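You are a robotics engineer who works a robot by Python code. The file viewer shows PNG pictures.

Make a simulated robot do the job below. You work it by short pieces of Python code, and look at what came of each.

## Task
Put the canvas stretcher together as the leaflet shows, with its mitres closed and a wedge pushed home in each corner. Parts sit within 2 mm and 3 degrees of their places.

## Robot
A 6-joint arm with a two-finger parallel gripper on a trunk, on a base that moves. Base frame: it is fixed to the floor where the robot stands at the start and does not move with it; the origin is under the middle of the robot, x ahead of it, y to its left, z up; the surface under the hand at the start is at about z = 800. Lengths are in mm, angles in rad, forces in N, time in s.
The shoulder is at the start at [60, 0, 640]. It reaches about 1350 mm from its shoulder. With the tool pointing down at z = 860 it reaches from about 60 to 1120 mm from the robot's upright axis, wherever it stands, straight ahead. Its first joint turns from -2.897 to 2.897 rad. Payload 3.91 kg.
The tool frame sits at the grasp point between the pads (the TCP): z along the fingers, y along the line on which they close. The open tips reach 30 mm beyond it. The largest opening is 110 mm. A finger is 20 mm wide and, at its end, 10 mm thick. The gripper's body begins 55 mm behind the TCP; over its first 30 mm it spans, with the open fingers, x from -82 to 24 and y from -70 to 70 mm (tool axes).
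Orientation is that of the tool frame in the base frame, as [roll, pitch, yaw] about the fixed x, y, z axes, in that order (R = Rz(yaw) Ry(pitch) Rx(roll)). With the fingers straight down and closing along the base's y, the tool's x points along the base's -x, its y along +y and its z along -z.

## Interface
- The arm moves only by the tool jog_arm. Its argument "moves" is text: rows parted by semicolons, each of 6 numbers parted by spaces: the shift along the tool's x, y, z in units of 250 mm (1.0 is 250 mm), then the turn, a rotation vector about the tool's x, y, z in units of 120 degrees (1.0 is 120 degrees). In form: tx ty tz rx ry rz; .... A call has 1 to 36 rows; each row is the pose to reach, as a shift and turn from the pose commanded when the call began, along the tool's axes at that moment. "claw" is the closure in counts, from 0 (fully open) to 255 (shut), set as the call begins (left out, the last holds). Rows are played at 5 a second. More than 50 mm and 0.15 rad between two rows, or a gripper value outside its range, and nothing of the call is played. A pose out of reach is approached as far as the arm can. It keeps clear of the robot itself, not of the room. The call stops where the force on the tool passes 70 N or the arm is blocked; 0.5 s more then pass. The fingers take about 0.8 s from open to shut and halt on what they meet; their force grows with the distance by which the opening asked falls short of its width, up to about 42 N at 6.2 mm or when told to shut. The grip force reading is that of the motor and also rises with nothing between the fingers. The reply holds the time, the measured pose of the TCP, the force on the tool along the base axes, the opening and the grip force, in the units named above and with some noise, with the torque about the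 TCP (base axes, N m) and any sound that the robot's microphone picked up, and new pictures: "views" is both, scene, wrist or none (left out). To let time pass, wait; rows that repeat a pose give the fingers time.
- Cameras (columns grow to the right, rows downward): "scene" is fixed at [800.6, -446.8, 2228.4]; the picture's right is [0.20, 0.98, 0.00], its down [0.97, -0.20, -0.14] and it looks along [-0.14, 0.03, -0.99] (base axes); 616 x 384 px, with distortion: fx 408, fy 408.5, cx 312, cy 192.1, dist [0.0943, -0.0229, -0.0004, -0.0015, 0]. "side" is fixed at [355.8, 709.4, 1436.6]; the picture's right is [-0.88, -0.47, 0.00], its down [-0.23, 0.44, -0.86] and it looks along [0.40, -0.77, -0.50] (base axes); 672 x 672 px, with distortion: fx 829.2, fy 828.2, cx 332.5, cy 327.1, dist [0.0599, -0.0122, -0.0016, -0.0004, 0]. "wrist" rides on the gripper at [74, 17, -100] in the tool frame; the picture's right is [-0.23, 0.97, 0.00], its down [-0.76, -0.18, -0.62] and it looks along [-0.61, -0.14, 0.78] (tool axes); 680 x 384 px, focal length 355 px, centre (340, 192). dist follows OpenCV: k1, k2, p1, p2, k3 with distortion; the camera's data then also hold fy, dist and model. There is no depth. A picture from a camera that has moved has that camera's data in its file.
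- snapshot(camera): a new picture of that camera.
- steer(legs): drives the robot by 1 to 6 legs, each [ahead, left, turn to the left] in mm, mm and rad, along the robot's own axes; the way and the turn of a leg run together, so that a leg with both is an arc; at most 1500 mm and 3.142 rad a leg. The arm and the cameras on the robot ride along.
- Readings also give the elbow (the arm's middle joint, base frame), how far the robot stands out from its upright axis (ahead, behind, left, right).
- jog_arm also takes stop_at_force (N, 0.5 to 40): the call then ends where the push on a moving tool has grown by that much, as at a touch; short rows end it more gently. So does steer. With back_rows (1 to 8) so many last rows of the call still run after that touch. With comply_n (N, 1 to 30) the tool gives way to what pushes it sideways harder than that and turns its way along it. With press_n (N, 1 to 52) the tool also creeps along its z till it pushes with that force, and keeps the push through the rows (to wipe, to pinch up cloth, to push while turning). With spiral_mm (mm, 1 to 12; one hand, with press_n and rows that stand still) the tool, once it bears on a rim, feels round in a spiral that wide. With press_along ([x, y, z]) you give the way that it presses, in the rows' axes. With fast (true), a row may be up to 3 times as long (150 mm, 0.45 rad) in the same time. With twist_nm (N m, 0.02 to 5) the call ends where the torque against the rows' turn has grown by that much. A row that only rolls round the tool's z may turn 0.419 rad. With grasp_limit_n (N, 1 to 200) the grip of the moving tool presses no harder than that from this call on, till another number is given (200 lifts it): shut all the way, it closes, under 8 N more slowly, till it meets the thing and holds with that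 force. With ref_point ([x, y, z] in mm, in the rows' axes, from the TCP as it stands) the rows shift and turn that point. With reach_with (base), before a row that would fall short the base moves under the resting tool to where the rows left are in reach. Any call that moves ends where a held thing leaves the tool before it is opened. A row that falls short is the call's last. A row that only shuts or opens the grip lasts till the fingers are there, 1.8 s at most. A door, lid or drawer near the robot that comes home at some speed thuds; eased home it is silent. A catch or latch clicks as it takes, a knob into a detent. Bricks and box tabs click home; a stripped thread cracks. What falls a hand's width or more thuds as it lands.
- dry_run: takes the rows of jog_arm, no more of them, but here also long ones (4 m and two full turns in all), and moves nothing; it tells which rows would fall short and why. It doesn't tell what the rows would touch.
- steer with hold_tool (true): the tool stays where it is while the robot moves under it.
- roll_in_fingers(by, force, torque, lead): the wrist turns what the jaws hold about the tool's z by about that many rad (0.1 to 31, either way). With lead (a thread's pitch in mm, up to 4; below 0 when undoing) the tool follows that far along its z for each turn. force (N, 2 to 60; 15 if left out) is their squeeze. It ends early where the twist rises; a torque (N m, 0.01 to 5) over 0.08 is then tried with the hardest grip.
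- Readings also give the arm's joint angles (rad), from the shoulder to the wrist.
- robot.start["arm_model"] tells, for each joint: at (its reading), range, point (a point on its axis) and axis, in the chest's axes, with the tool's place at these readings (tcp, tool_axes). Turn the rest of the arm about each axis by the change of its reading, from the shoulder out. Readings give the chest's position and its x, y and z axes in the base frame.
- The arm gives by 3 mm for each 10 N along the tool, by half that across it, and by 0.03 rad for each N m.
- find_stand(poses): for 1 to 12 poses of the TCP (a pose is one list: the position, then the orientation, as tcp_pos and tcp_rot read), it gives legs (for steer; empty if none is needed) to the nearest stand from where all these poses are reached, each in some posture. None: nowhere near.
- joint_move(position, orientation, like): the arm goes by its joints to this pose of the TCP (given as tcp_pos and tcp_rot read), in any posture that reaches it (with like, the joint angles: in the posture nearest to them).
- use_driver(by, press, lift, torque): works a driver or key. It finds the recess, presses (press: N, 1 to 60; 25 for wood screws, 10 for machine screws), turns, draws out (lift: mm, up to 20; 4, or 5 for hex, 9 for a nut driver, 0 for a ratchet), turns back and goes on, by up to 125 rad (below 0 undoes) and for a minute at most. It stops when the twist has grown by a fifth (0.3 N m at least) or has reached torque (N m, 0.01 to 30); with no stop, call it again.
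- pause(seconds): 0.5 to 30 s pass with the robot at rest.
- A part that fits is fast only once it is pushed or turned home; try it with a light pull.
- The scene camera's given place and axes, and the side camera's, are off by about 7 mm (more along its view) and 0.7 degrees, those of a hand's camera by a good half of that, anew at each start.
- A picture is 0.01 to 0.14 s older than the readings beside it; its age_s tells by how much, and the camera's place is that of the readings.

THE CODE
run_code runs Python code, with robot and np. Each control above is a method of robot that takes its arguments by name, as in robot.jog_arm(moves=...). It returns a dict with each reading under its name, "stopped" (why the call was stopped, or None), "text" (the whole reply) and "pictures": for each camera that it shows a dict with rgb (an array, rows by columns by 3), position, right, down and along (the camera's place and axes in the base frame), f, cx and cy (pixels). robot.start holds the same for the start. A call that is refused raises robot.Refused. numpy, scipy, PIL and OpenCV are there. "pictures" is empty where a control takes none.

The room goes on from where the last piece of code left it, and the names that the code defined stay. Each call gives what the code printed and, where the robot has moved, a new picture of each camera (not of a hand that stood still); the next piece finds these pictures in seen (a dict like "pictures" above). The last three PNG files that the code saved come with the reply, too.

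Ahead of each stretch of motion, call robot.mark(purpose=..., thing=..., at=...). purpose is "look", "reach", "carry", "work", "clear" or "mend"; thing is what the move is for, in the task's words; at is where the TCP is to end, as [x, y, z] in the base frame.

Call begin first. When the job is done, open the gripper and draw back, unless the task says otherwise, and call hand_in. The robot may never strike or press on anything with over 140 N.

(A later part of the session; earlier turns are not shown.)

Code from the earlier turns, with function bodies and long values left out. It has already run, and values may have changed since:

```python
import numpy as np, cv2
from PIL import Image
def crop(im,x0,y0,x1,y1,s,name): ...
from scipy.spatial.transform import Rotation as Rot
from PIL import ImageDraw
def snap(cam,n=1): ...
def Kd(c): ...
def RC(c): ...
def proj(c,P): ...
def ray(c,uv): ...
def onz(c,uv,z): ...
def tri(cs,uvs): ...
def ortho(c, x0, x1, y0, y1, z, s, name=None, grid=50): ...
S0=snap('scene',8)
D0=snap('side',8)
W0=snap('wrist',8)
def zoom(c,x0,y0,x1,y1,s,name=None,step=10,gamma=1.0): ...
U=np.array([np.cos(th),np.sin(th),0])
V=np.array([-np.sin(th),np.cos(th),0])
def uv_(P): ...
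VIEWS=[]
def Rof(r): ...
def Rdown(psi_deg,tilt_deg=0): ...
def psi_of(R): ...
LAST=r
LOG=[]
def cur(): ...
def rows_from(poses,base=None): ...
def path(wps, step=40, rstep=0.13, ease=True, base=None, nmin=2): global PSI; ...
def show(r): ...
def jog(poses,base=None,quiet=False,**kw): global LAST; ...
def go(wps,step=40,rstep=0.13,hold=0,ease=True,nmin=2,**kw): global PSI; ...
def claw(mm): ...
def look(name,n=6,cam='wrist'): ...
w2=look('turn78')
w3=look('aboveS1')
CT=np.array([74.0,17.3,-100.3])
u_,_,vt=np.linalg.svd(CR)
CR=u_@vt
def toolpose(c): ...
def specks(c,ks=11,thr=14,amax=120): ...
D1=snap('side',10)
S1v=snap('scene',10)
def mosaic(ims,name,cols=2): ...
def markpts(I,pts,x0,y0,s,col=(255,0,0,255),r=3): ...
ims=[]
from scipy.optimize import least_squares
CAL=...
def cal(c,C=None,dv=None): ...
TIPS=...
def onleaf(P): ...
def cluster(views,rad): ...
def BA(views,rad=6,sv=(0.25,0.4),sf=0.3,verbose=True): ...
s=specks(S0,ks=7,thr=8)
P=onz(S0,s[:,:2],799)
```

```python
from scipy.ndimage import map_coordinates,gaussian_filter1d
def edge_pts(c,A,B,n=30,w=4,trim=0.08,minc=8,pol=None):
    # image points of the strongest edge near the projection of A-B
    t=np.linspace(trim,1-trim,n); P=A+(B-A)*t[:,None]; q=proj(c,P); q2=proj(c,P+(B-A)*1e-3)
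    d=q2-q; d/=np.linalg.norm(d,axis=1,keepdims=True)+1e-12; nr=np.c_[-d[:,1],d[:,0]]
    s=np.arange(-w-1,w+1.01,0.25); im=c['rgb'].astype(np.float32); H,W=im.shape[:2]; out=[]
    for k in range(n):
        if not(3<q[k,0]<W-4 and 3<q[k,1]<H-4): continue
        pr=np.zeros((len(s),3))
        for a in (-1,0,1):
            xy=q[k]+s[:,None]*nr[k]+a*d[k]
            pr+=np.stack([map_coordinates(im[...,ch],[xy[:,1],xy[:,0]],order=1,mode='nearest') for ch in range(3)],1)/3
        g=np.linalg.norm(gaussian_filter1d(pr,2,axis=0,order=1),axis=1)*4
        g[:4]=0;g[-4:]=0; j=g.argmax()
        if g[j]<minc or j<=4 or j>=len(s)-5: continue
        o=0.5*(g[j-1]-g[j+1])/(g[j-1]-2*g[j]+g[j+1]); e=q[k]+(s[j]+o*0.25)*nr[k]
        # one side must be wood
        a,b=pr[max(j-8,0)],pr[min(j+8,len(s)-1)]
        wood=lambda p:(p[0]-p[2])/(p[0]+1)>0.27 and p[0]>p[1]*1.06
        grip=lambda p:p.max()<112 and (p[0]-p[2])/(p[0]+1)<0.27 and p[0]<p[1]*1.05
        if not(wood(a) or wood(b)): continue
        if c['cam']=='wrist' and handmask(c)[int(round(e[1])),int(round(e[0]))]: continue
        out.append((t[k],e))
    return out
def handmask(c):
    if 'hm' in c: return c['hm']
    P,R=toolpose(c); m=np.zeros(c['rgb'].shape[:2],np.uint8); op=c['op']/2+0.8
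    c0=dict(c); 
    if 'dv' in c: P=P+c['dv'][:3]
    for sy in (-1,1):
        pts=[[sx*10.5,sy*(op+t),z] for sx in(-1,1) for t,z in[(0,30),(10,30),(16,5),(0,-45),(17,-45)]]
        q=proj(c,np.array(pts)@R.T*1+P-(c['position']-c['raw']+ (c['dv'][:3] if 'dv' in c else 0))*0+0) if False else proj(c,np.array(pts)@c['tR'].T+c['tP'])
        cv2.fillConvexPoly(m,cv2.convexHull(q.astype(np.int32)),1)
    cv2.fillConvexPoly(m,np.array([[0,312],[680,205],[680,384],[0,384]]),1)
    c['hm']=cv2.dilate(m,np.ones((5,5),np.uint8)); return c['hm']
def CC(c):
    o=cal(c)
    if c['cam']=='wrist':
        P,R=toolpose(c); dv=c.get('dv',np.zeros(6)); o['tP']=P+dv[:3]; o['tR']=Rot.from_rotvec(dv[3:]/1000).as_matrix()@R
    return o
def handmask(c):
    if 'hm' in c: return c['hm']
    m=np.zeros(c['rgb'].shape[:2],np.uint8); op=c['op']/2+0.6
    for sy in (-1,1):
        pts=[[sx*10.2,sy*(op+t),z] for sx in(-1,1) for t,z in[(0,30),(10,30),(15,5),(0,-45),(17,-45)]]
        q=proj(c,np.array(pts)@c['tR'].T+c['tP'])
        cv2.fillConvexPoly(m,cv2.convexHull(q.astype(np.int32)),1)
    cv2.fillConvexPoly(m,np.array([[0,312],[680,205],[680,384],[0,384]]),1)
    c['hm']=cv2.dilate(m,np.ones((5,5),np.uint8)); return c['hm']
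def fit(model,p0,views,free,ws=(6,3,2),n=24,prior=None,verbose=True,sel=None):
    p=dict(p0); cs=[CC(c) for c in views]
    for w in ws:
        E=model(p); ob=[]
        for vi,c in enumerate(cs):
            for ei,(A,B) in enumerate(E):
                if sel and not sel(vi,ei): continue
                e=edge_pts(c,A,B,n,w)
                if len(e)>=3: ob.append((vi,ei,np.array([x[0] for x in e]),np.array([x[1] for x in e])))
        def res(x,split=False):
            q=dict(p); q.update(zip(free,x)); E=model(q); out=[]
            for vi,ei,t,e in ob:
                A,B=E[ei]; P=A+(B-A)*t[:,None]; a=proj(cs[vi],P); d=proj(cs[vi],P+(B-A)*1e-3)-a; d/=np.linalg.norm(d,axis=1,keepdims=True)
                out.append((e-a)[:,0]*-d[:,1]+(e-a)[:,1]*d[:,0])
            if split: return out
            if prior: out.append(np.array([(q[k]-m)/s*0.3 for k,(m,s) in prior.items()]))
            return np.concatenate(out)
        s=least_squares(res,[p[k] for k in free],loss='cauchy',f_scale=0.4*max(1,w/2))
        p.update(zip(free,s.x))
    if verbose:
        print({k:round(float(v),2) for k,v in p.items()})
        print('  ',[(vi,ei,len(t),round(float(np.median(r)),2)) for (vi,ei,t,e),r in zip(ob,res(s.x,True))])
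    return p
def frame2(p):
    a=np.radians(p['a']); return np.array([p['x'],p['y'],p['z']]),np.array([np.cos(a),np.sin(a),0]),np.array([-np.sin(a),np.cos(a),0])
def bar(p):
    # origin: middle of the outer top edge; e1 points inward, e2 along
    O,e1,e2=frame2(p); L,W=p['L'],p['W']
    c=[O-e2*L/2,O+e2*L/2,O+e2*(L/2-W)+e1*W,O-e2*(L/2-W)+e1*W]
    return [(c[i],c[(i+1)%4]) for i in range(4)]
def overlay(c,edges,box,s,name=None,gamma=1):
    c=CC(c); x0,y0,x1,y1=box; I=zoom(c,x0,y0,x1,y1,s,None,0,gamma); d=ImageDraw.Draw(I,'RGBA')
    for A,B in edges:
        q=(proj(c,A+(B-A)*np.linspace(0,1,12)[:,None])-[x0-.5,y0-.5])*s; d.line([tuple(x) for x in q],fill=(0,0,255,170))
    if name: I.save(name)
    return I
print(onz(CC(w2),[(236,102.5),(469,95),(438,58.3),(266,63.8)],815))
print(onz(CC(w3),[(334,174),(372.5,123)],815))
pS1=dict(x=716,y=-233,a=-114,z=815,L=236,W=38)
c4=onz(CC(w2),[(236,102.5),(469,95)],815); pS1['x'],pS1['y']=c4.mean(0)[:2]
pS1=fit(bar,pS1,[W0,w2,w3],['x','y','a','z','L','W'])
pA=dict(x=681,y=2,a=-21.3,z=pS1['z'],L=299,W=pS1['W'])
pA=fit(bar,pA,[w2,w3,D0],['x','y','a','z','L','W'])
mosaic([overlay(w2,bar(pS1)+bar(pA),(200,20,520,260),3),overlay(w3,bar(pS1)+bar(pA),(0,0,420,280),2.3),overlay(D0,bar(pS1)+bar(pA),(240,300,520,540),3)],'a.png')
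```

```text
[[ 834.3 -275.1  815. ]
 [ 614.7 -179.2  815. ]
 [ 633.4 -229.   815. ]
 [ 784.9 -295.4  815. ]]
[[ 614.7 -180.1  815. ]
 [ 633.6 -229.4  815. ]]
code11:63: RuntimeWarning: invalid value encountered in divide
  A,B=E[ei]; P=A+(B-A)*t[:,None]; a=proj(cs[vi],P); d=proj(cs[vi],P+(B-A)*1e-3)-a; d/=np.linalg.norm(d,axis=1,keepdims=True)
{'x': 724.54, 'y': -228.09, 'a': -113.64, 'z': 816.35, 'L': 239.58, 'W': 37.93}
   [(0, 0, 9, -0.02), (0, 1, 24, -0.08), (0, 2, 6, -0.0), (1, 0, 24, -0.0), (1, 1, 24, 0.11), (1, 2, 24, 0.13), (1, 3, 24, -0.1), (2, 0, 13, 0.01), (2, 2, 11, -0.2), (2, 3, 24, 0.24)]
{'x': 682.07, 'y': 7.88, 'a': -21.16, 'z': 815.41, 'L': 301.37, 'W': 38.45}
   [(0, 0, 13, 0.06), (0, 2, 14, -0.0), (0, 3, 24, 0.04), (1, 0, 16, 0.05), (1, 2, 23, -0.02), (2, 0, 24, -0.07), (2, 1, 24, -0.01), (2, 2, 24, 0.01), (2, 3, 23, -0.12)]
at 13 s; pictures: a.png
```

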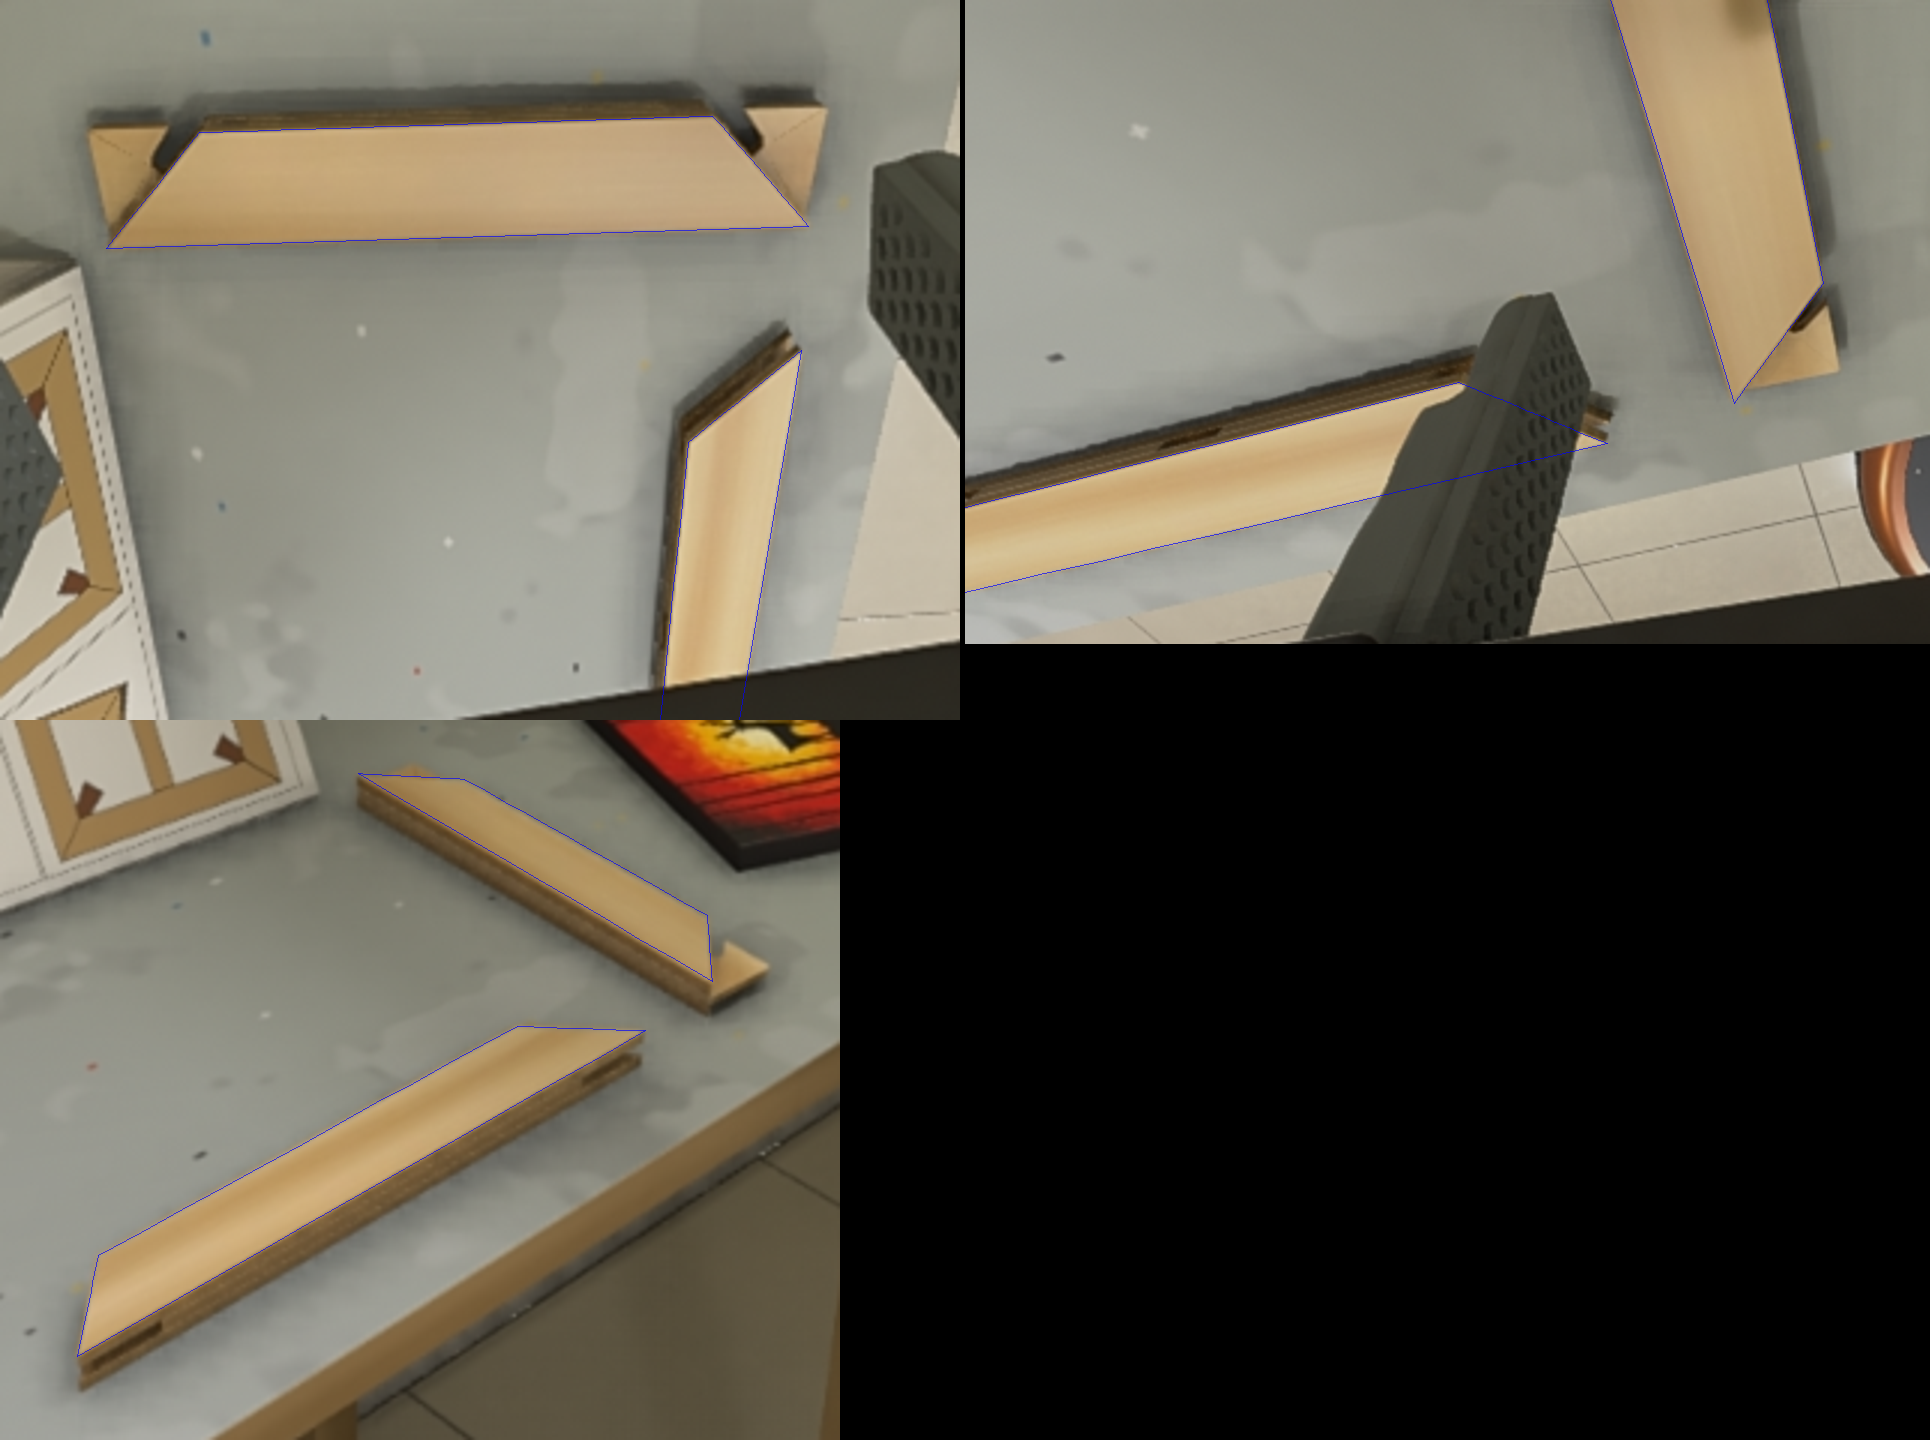

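```python
def plane(c,O,ex,ey,x0,x1,y0,y1,s,grid=10,gamma=1,name=None):
    c=CC(c) if 'tP' not in c else c
    xs=x0+(np.arange(int((x1-x0)*s))+.5)/s; ys=y0+(np.arange(int((y1-y0)*s))+.5)/s
    X,Y=np.meshgrid(xs,ys); q=proj(c,O+X[...,None]*ex+Y[...,None]*ey).astype(np.float32)
    im=cv2.remap(c['rgb'],q[...,0],q[...,1],cv2.INTER_CUBIC)
    if gamma!=1: im=(255*(im/255.)**gamma).astype(np.uint8)
    I=Image.fromarray(im); d=ImageDraw.Draw(I,'RGBA')
    if grid:
        for x in np.arange(np.ceil(x0/grid)*grid,x1,grid): d.line([((x-x0)*s,0),((x-x0)*s,I.height)],fill=(0,255,255,50)); d.text(((x-x0)*s+2,1),'%g'%x,fill=(255,255,0,255))
        for y in np.arange(np.ceil(y0/grid)*grid,y1,grid): d.line([(0,(y-y0)*s),(I.width,(y-y0)*s)],fill=(0,255,255,50)); d.text((1,(y-y0)*s+1),'%g'%y,fill=(255,255,0,255))
    if name: I.save(name)
    return I
Z=np.array([0,0,1.])
O,e1,e2=frame2(pS1)
ims=[plane(c,O-e2*120-Z*6,e2,e1,-10,60,-10,50,9,5) for c in (w2,w3,D0)]+[plane(c,O+e2*120-Z*6,-e2,e1,-10,60,-10,50,9,5) for c in (w2,W0)]
ims.append(plane(D0,O-e2*120,e2,-Z,-10,60,-10,30,9,5,0.7))
mosaic(ims,'a.png',3)
O,e1,e2=frame2(pA)
mosaic([plane(w3,O+e1*38,e2,-Z,-130,110,-10,30,7,5,0.6),plane(D0,O,e2,-Z,-160,-80,-10,30,14,5,0.6),plane(D0,O,e2,-Z,80,160,-10,30,14,5,0.6)],'b.png',1)
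```

```text
at 13 s; pictures: a.png, b.png
```

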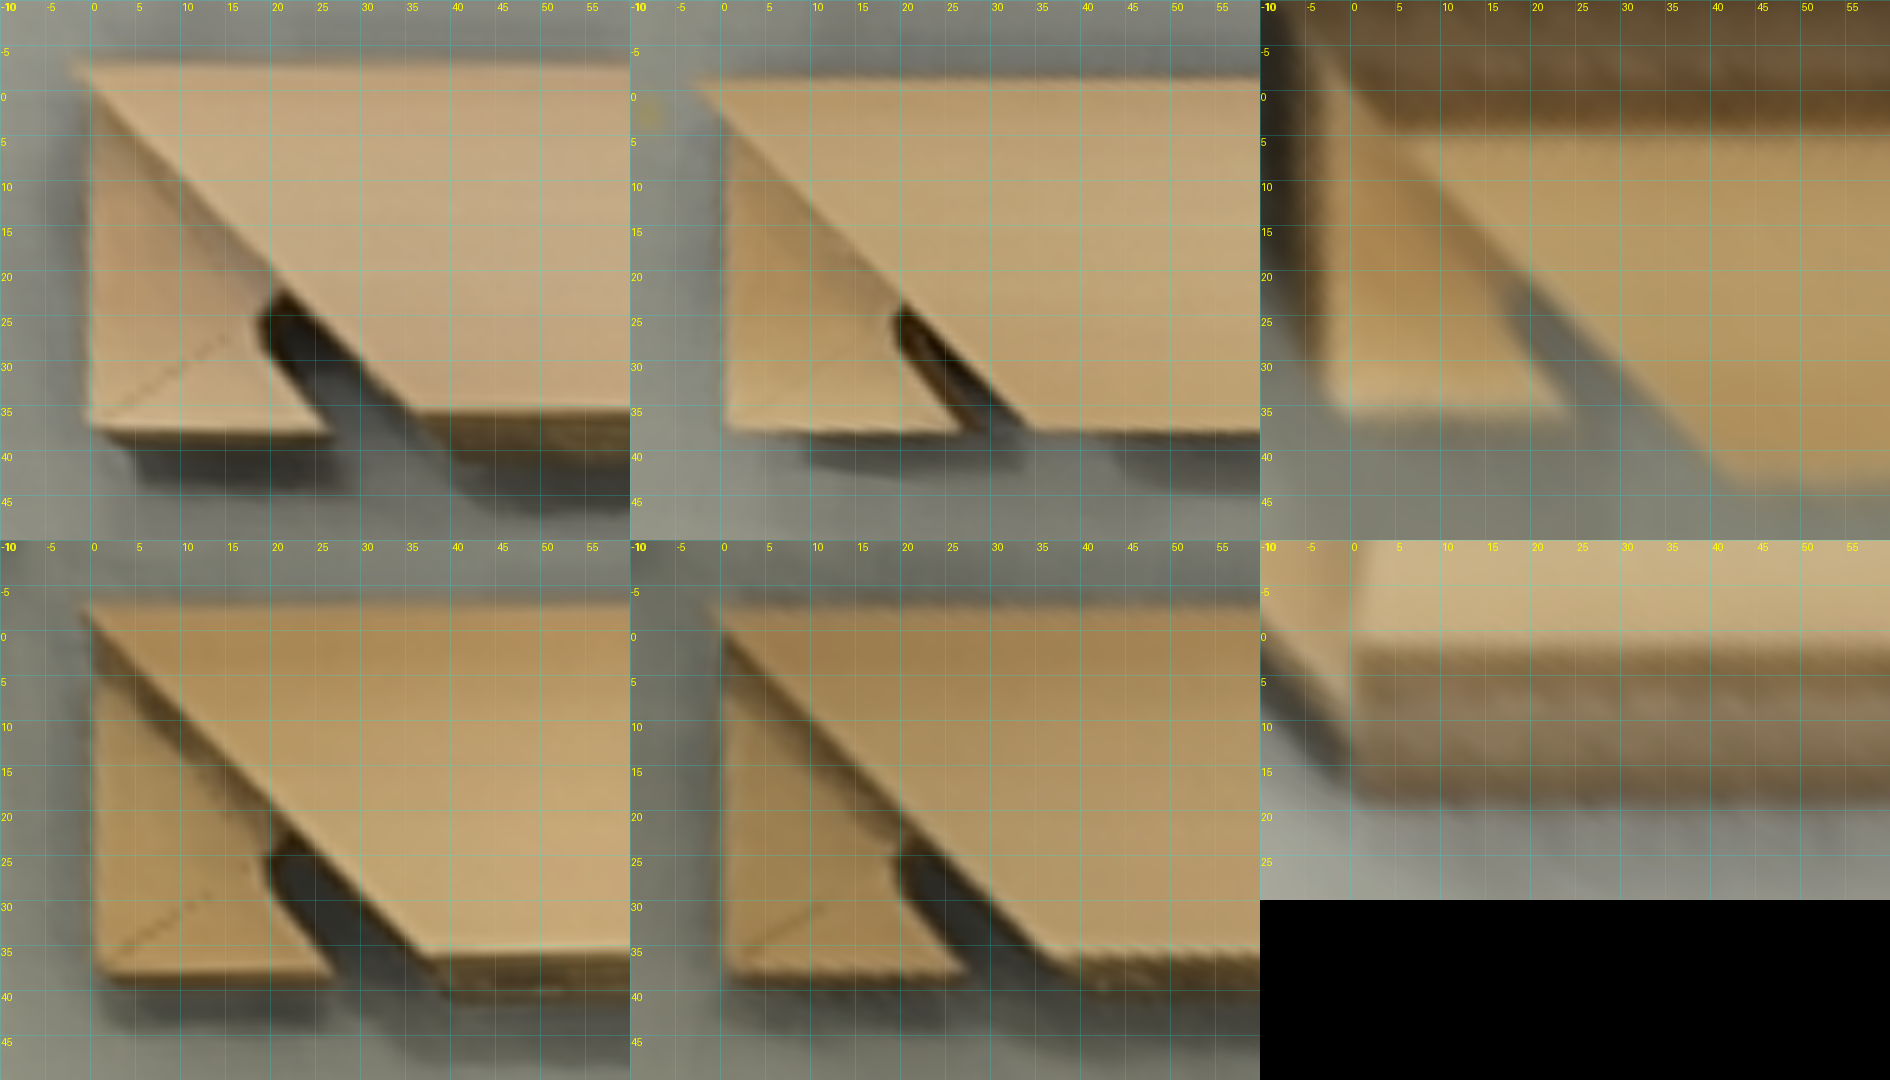

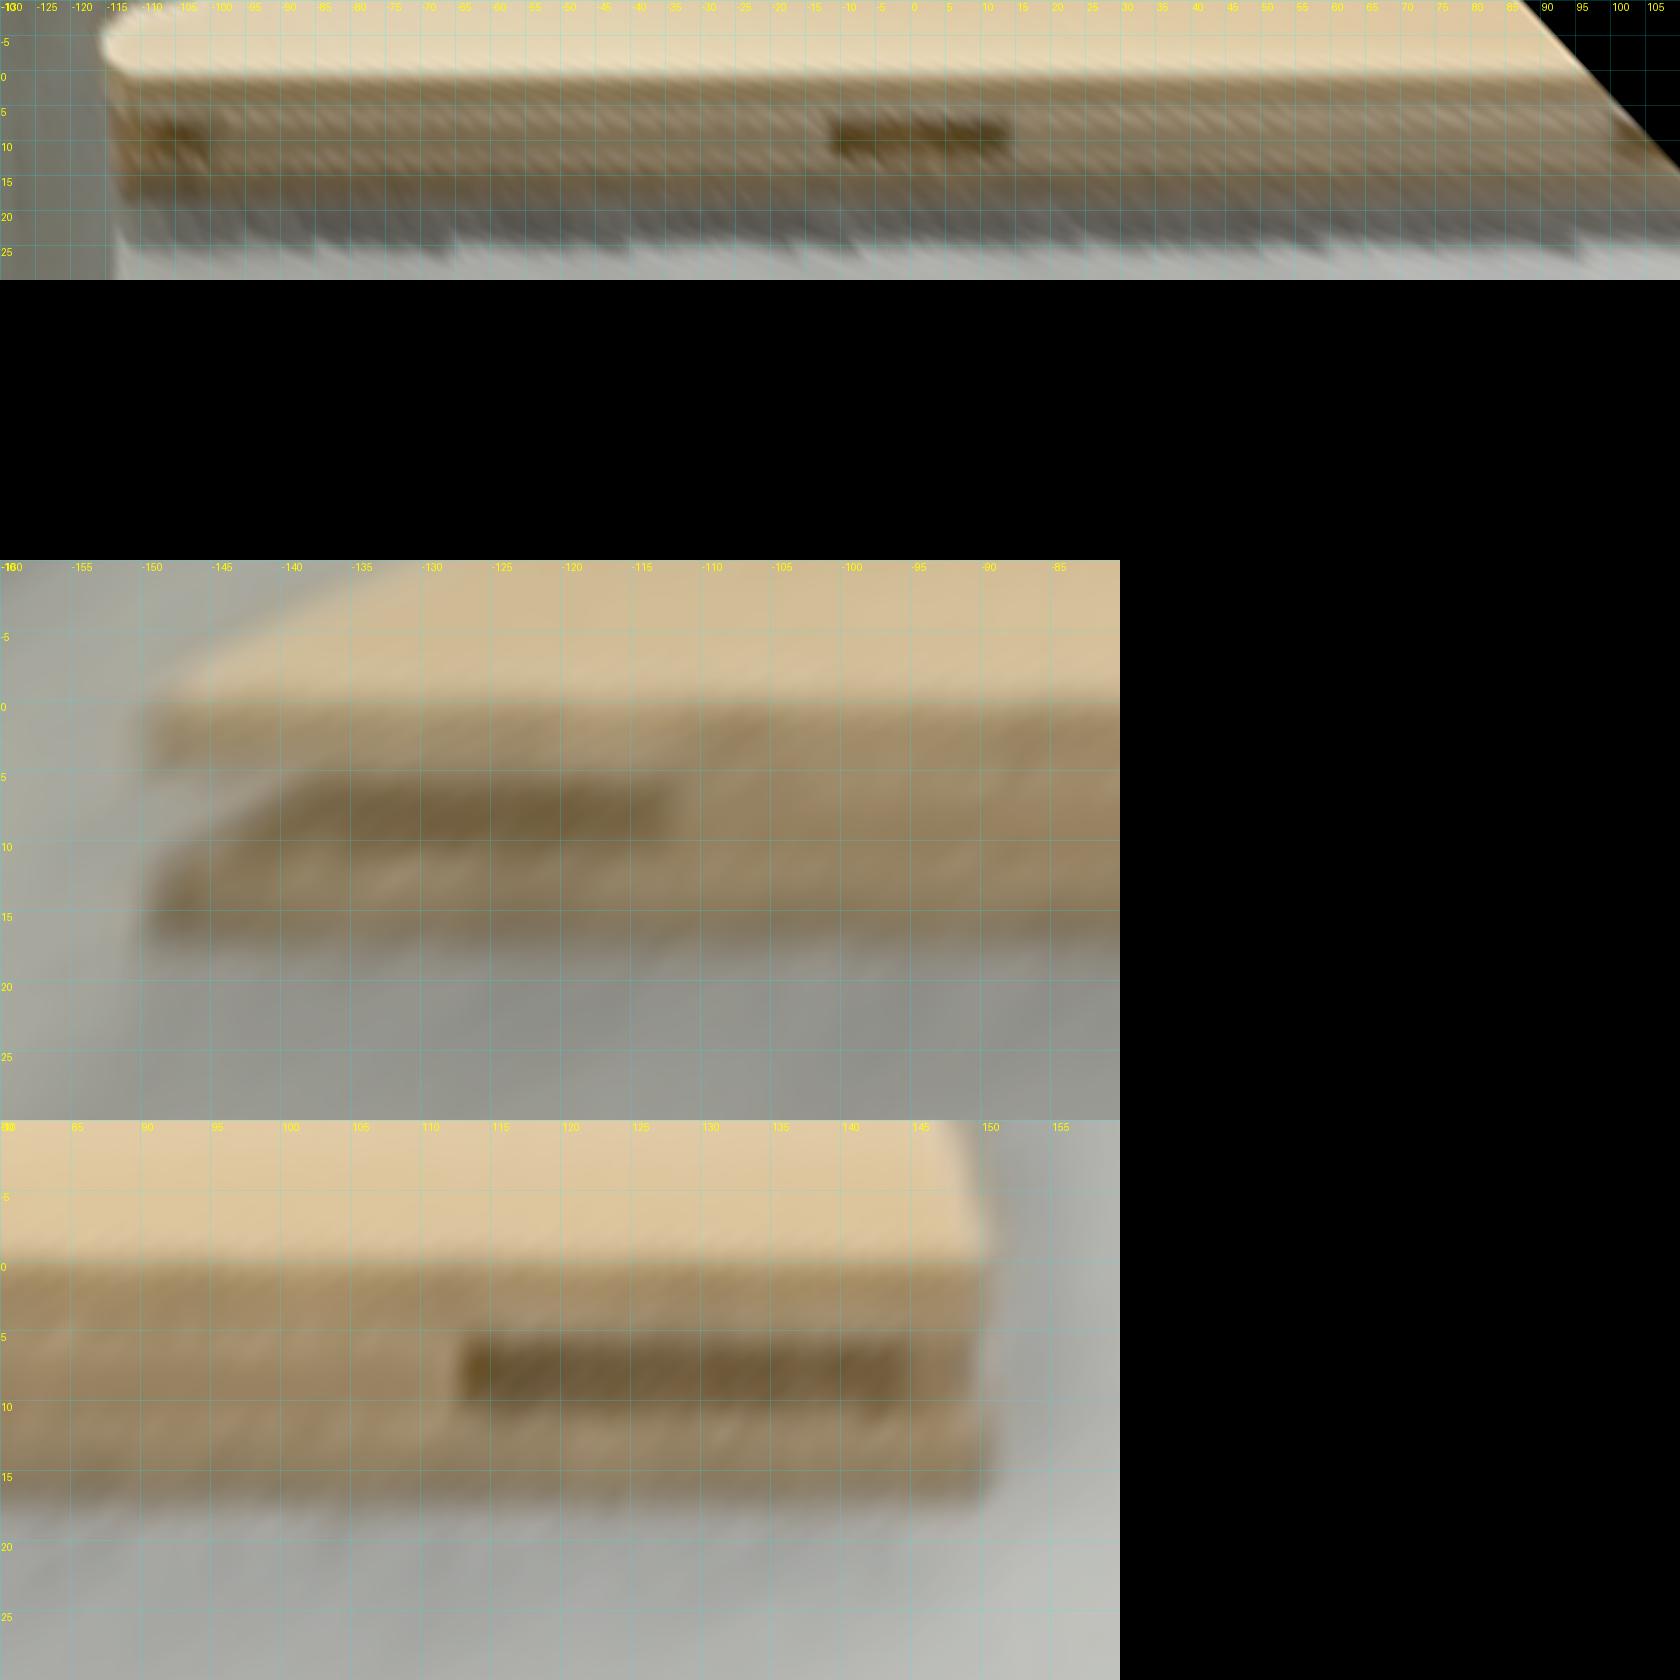

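```python
ZT=797.8; ZTOP=ZT+18; ZG=ZT+33
HIST=[]
def upd():
    global POSE
    c=robot.snapshot(camera='wrist')['pictures']['wrist']; POSE=toolpose(c)
    HIST.append((POSE[0],POSE[1],np.array(LAST['tcp_pos']),Rof(LAST)))
def cur(): return POSE
upd()
def show(r):
    P,R=POSE
    print('t',r['time_s'],'P',P,'uv',uv_(P)[:2],'psi %.2f'%psi_of(R),'z-axis',np.round(R[:2,2],4).tolist(),'F',r['wrist_force'],'T',r['wrist_torque'],'op',r['opening'],'gf',r['grip_force'],'stop',r['stopped'])
    for l in r['text'].split('\n'):
        if not any(l.startswith(k) for k in ['time_s','tcp_','wrist_force:','wrist_torque:','opening','grip_force','joint angles','elbow','robot x','stands out','chest','joints allow']): print('   >',l)
def jog(poses,base=None,quiet=False,**kw):
    global LAST
    LAST=robot.jog_arm(moves=rows_from(poses,base),**kw); LOG.append(LAST); upd()
    if not quiet: show(LAST); print('   aim-got',poses[-1][0]-POSE[0],np.round(Rot.from_matrix(poses[-1][1]@POSE[1].T).as_rotvec()*1000,1))
    return LAST
def grip(c,n=2,**kw):
    global LAST
    LAST=robot.jog_arm(moves='; '.join(['0 0 0 0 0 0']*n),claw=c,**kw); LOG.append(LAST); upd(); show(LAST)
O,e1,e2=frame2(pS1)
G1=O+e1*19-e2*42; G1[2]=ZG; psi1=np.degrees(np.arctan2(-e2[1],-e2[0]))
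print(G1,psi1)
robot.mark(purpose='reach',thing='short bar',at=G1.tolist())
go([(G1+[0,0,35],psi1),(G1,psi1)],step=30)
w4=look('atS1')
```

```text
[ 678.5 -228.6  830.8] 156.35606218917957
t 14.8 P [ 678.2 -226.7  829.7] uv [714.9  18.9] psi 155.99 z-axis [0.0011, -0.0012] F [0.5, 0.3, -1.1] T [-0.01, 0.01, -0.04] op 63.3 gf 0.0 stop None
   aim-got [ 0.2 -1.9  1.1] [1.1 1.1 6.3]
at 15 s; pictures: scene, wrist, side
```

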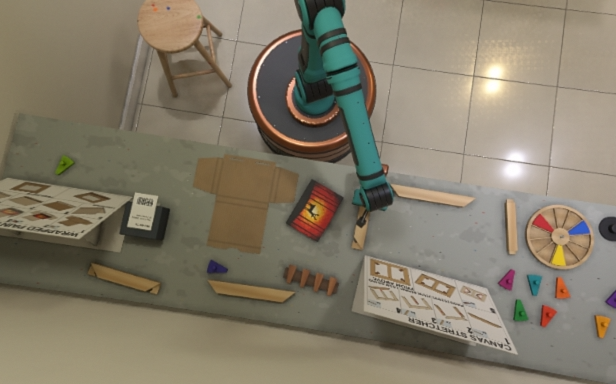

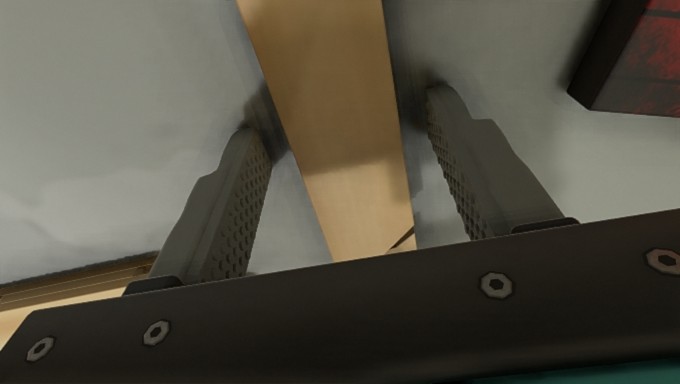

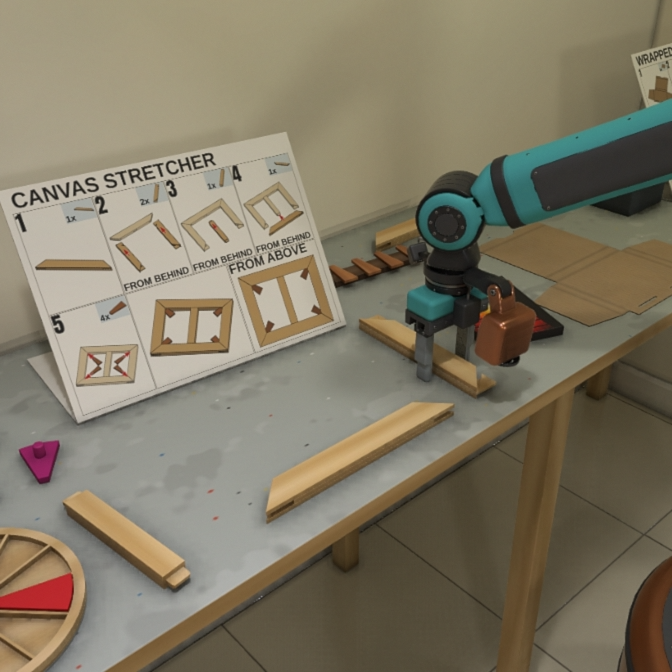

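```python
pS1['z']=ZTOP; pS1['L']=240; pS1['W']=38
for v in (w2,w3,w4): fit(bar,pS1,[v],['x','y','a'])
fit(bar,pS1,[w4],['x','y','a','z'])
grip(255,3)
w5=look('gripS1')
pg=fit(bar,pS1,[w5],['x','y','a'])
```

```text
{'x': 724.46, 'y': -227.74, 'a': -113.68, 'z': 815.8, 'L': 240.0, 'W': 38.0}
   [(0, 0, 24, 0.04), (0, 1, 24, -0.03), (0, 2, 24, 0.09), (0, 3, 24, -0.01)]
{'x': 724.46, 'y': -228.15, 'a': -113.81, 'z': 815.8, 'L': 240.0, 'W': 38.0}
   [(0, 0, 13, -0.06), (0, 2, 11, -0.08), (0, 3, 24, 0.06)]
{'x': 722.6, 'y': -227.58, 'a': -113.91, 'z': 815.8, 'L': 240.0, 'W': 38.0}
   [(0, 0, 12, -0.31), (0, 2, 13, -0.06), (0, 3, 7, 0.0)]
{'x': 723.39, 'y': -227.81, 'a': -113.7, 'z': 816.48, 'L': 240.0, 'W': 38.0}
   [(0, 0, 12, 0.02), (0, 2, 12, 0.19), (0, 3, 7, -0.02)]
t 15.7 P [ 677.9 -226.9  829.5] uv [714.6  18.6] psi 156.00 z-axis [0.0007, -0.0011] F [-0.8, -0.3, 0.0] T [-0.02, -0.02, -0.02] op 37.6 gf 42.5 stop None
   > mean force: [0.2, -0.27, 0.49]
{'x': 723.13, 'y': -226.66, 'a': -114.47, 'z': 815.8, 'L': 240.0, 'W': 38.0}
   [(0, 0, 9, -0.07), (0, 2, 7, -0.03), (0, 3, 7, -0.01)]
at 16 s; pictures: scene, wrist, side
```

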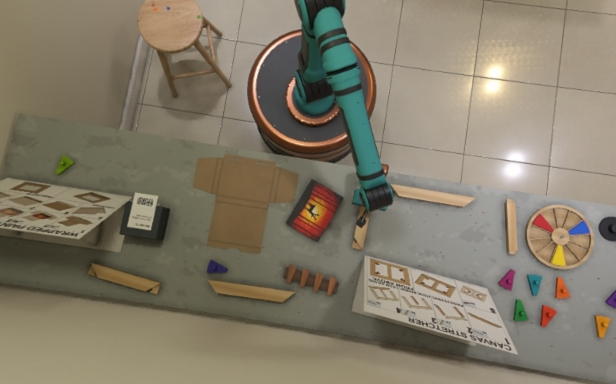

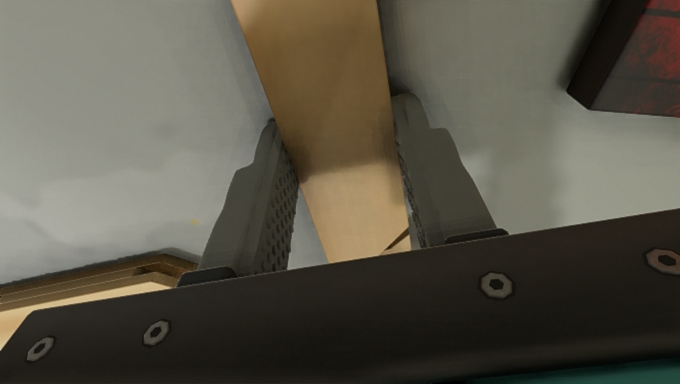

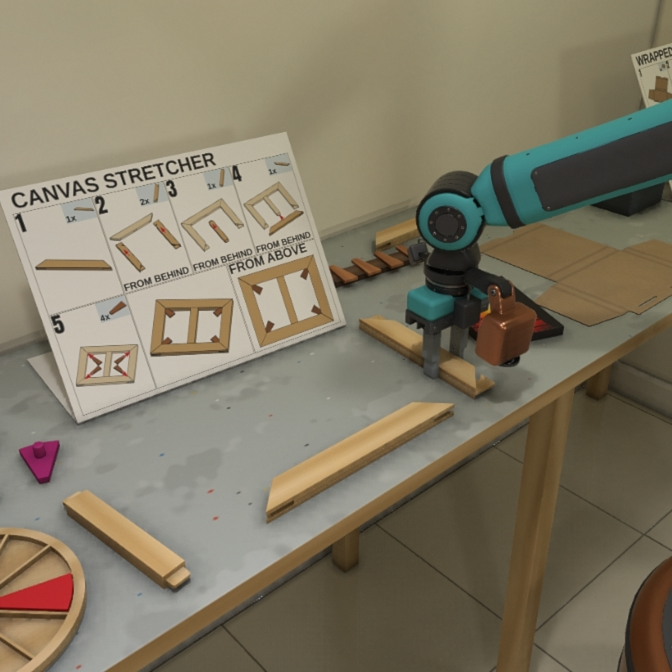

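```python
pA.update(z=ZTOP,L=300,W=38)
pA=fit(bar,pA,[w2,w3,D0],['x','y','a'])
OA,a1,a2=frame2(pA)
def inA(P): d=np.asarray(P)-OA; return np.array([d@a1,d@a2,np.asarray(P)[...,2]]).T
LF=onz(CC(D0),[(344.5,324.5),(78,423.5)],ZT); print('leaflet foot',LF,inA(LF))
print('edge',inA(onz(CC(w2),[(498,140),(477,238)],ZT)))
psiA=pA['a']+180
T=OA+a2*131+a1*(78+41); T[2]=ZG
P0=cur()[0]
robot.mark(purpose='carry',thing='short bar',at=(T-a1*41).tolist())
go([(P0+[0,0,35],156),(P0*0.65+T*0.35+[0,0,65]-a1*10,157),(T+[0,0,60],psiA)],step=40)
w6=look('aboveJ1')
```

```text
{'x': 682.47, 'y': 7.71, 'a': -21.13, 'z': 815.8, 'L': 300.0, 'W': 38.0}
   [(0, 0, 13, -0.19), (0, 2, 14, -0.08), (0, 3, 24, -0.24), (1, 0, 16, -0.08), (1, 2, 23, -0.24), (2, 0, 24, -0.58), (2, 1, 24, -0.14), (2, 2, 24, 0.23), (2, 3, 23, 0.08)]
leaflet foot [[ 858.5 -276.   797.8]
 [1043.5  103.1  797.8]] [[ 266.5 -201.2  797.8]
 [ 302.3  219.1  797.8]]
edge [[ -44.5 -132.2  797.8]
 [ -47.1   31.8  797.8]]
t 19.0 P [837.1  89.  894.5] uv [756.2 370. ] psi 159.20 z-axis [0.0038, 0.0029] F [0.0, -0.2, -0.5] T [0.04, 0.0, -0.01] op 37.6 gf 42.0 stop None
   aim-got [ 3.5 -2.  -3.7] [-2.9  3.8 -5.7]
at 19 s; pictures: scene, wrist, side
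```

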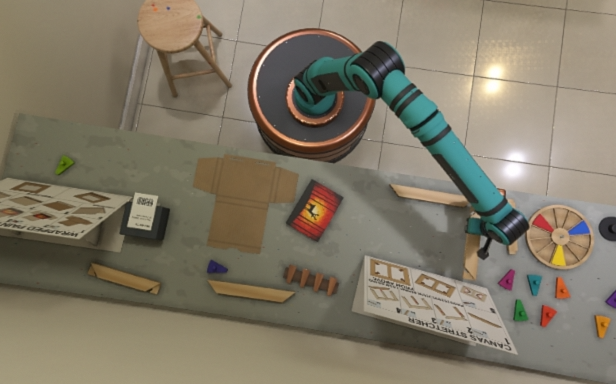

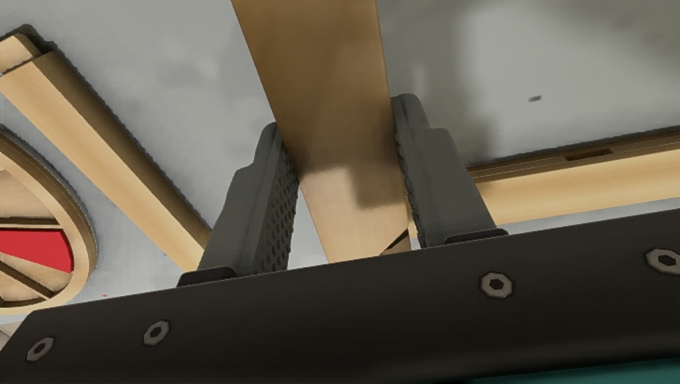

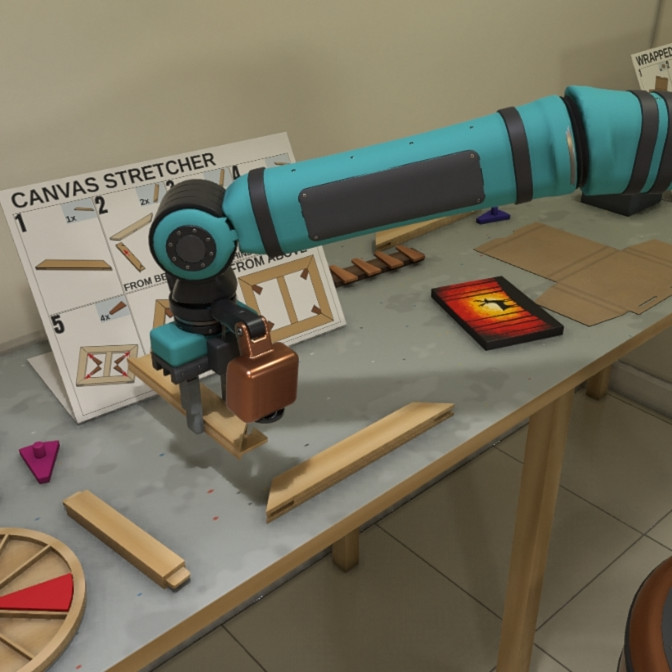

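```python
def addspecks(c,ks=21,amax=300):
    s=specks(c,ks=ks,amax=amax); 
    if len(s)==0: c['sp']=s; return
    cc=CC(c); P=onz(cc,s[:,:2],ZT); ok=(P@U>598)&(P@U<1150)&~onleaf(P)
    if c['cam']=='wrist': ok&=handmask(cc)[s[:,1].astype(int),s[:,0].astype(int)]==0
    c['sp']=s[ok]; 
    d=P[ok][:,None,:2]-CAL['specks'][None,:,:2]; j=np.linalg.norm(d,axis=2).argmin(1)
    for k in range(ok.sum()): print(c['name'],P[ok][k,:2],s[ok][k],'off',np.round(d[k,j[k]],2))
for c in (w4,w5,w6): addspecks(c)
print(fit(bar,pA,[w6],['x','y','a'],prior={'y':(pA['y'],3)}))
d6=look('side6',8,'side')
ph=dict(pS1); P,R=cur()
def held(g,P=None,R=None):
    # g: bar's outer-edge middle (top) in tool axes
    if P is None: P,R=cur()
    O=P+R@g[0]; e1=R@g[1]; return dict(x=O[0],y=O[1],z=O[2],a=np.degrees(np.arctan2(e1[1],e1[0])))
Pg,Rg=toolpose(w5)
pg=fit(bar,dict(pg,z=816.5),[w5],['x','y','a','z'])
O,e1,e2=frame2(pg); g1=(Rg.T@(O-Pg),Rg.T@e1); print('in tool',g1[0],np.round(g1[1],4))
ph.update(held(g1)); print(ph)
fit(bar,ph,[w6],['x','y','a','z'])
ps=fit(bar,ph,[d6],['x','y','a'])
mosaic([overlay(d6,bar(ph)+bar(pA),(100,320,480,540),4),overlay(w6,bar(ph)+bar(pA),(0,0,680,300),2.2)],'a.png',1)
H=HIST; print('mean tcp - cam (tool axes)',np.mean([h[1].T@(h[2]-h[0]) for h in H],0))
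```

```text
gripS1 [ 681.4 -140.6] [194.3 221.2  38.7] off [82.9 32.7]
aboveJ1 [812.9  55. ] [419.1  73.   17.6] off [47.2 46.5]
aboveJ1 [763.2   6.7] [535.3  98.2 123.5] off [-2.6 -1.8]
{'x': 681.17, 'y': 9.94, 'a': -21.24, 'z': 815.8, 'L': 300.0, 'W': 38.0}
   [(0, 0, 10, -0.36), (0, 1, 3, -0.04), (0, 2, 13, -0.12)]
{'x': np.float64(681.16770705271), 'y': np.float64(9.944678809177722), 'a': np.float64(-21.24287129386677), 'z': 815.8, 'L': 300, 'W': 38}
{'x': 724.25, 'y': -227.07, 'a': -114.2, 'z': 816.76, 'L': 240.0, 'W': 38.0}
   [(0, 0, 9, -0.06), (0, 2, 5, 0.04), (0, 3, 7, -0.02)]
in tool [ 42.4 -18.7  12.8] [-0.  1.  0.]
{'x': np.float64(883.462497990975), 'y': np.float64(91.51712281847216), 'a': np.float64(-111.00061623466624), 'z': np.float64(881.8831237242981), 'L': 240, 'W': 38}
{'x': 883.23, 'y': 91.54, 'a': -111.34, 'z': 881.77, 'L': 240.0, 'W': 38.0}
   [(0, 0, 9, 0.01), (0, 2, 7, 0.06), (0, 3, 6, -0.0)]
{'x': 883.47, 'y': 95.39, 'a': -111.2, 'z': 881.88, 'L': 240.0, 'W': 38.0}
   [(0, 0, 19, -0.04), (0, 1, 8, -0.27), (0, 2, 8, 0.01), (0, 3, 21, 0.01)]
mean tcp - cam (tool axes) [ 1.2 -0.1 -0. ]
at 19 s; pictures: a.png
```

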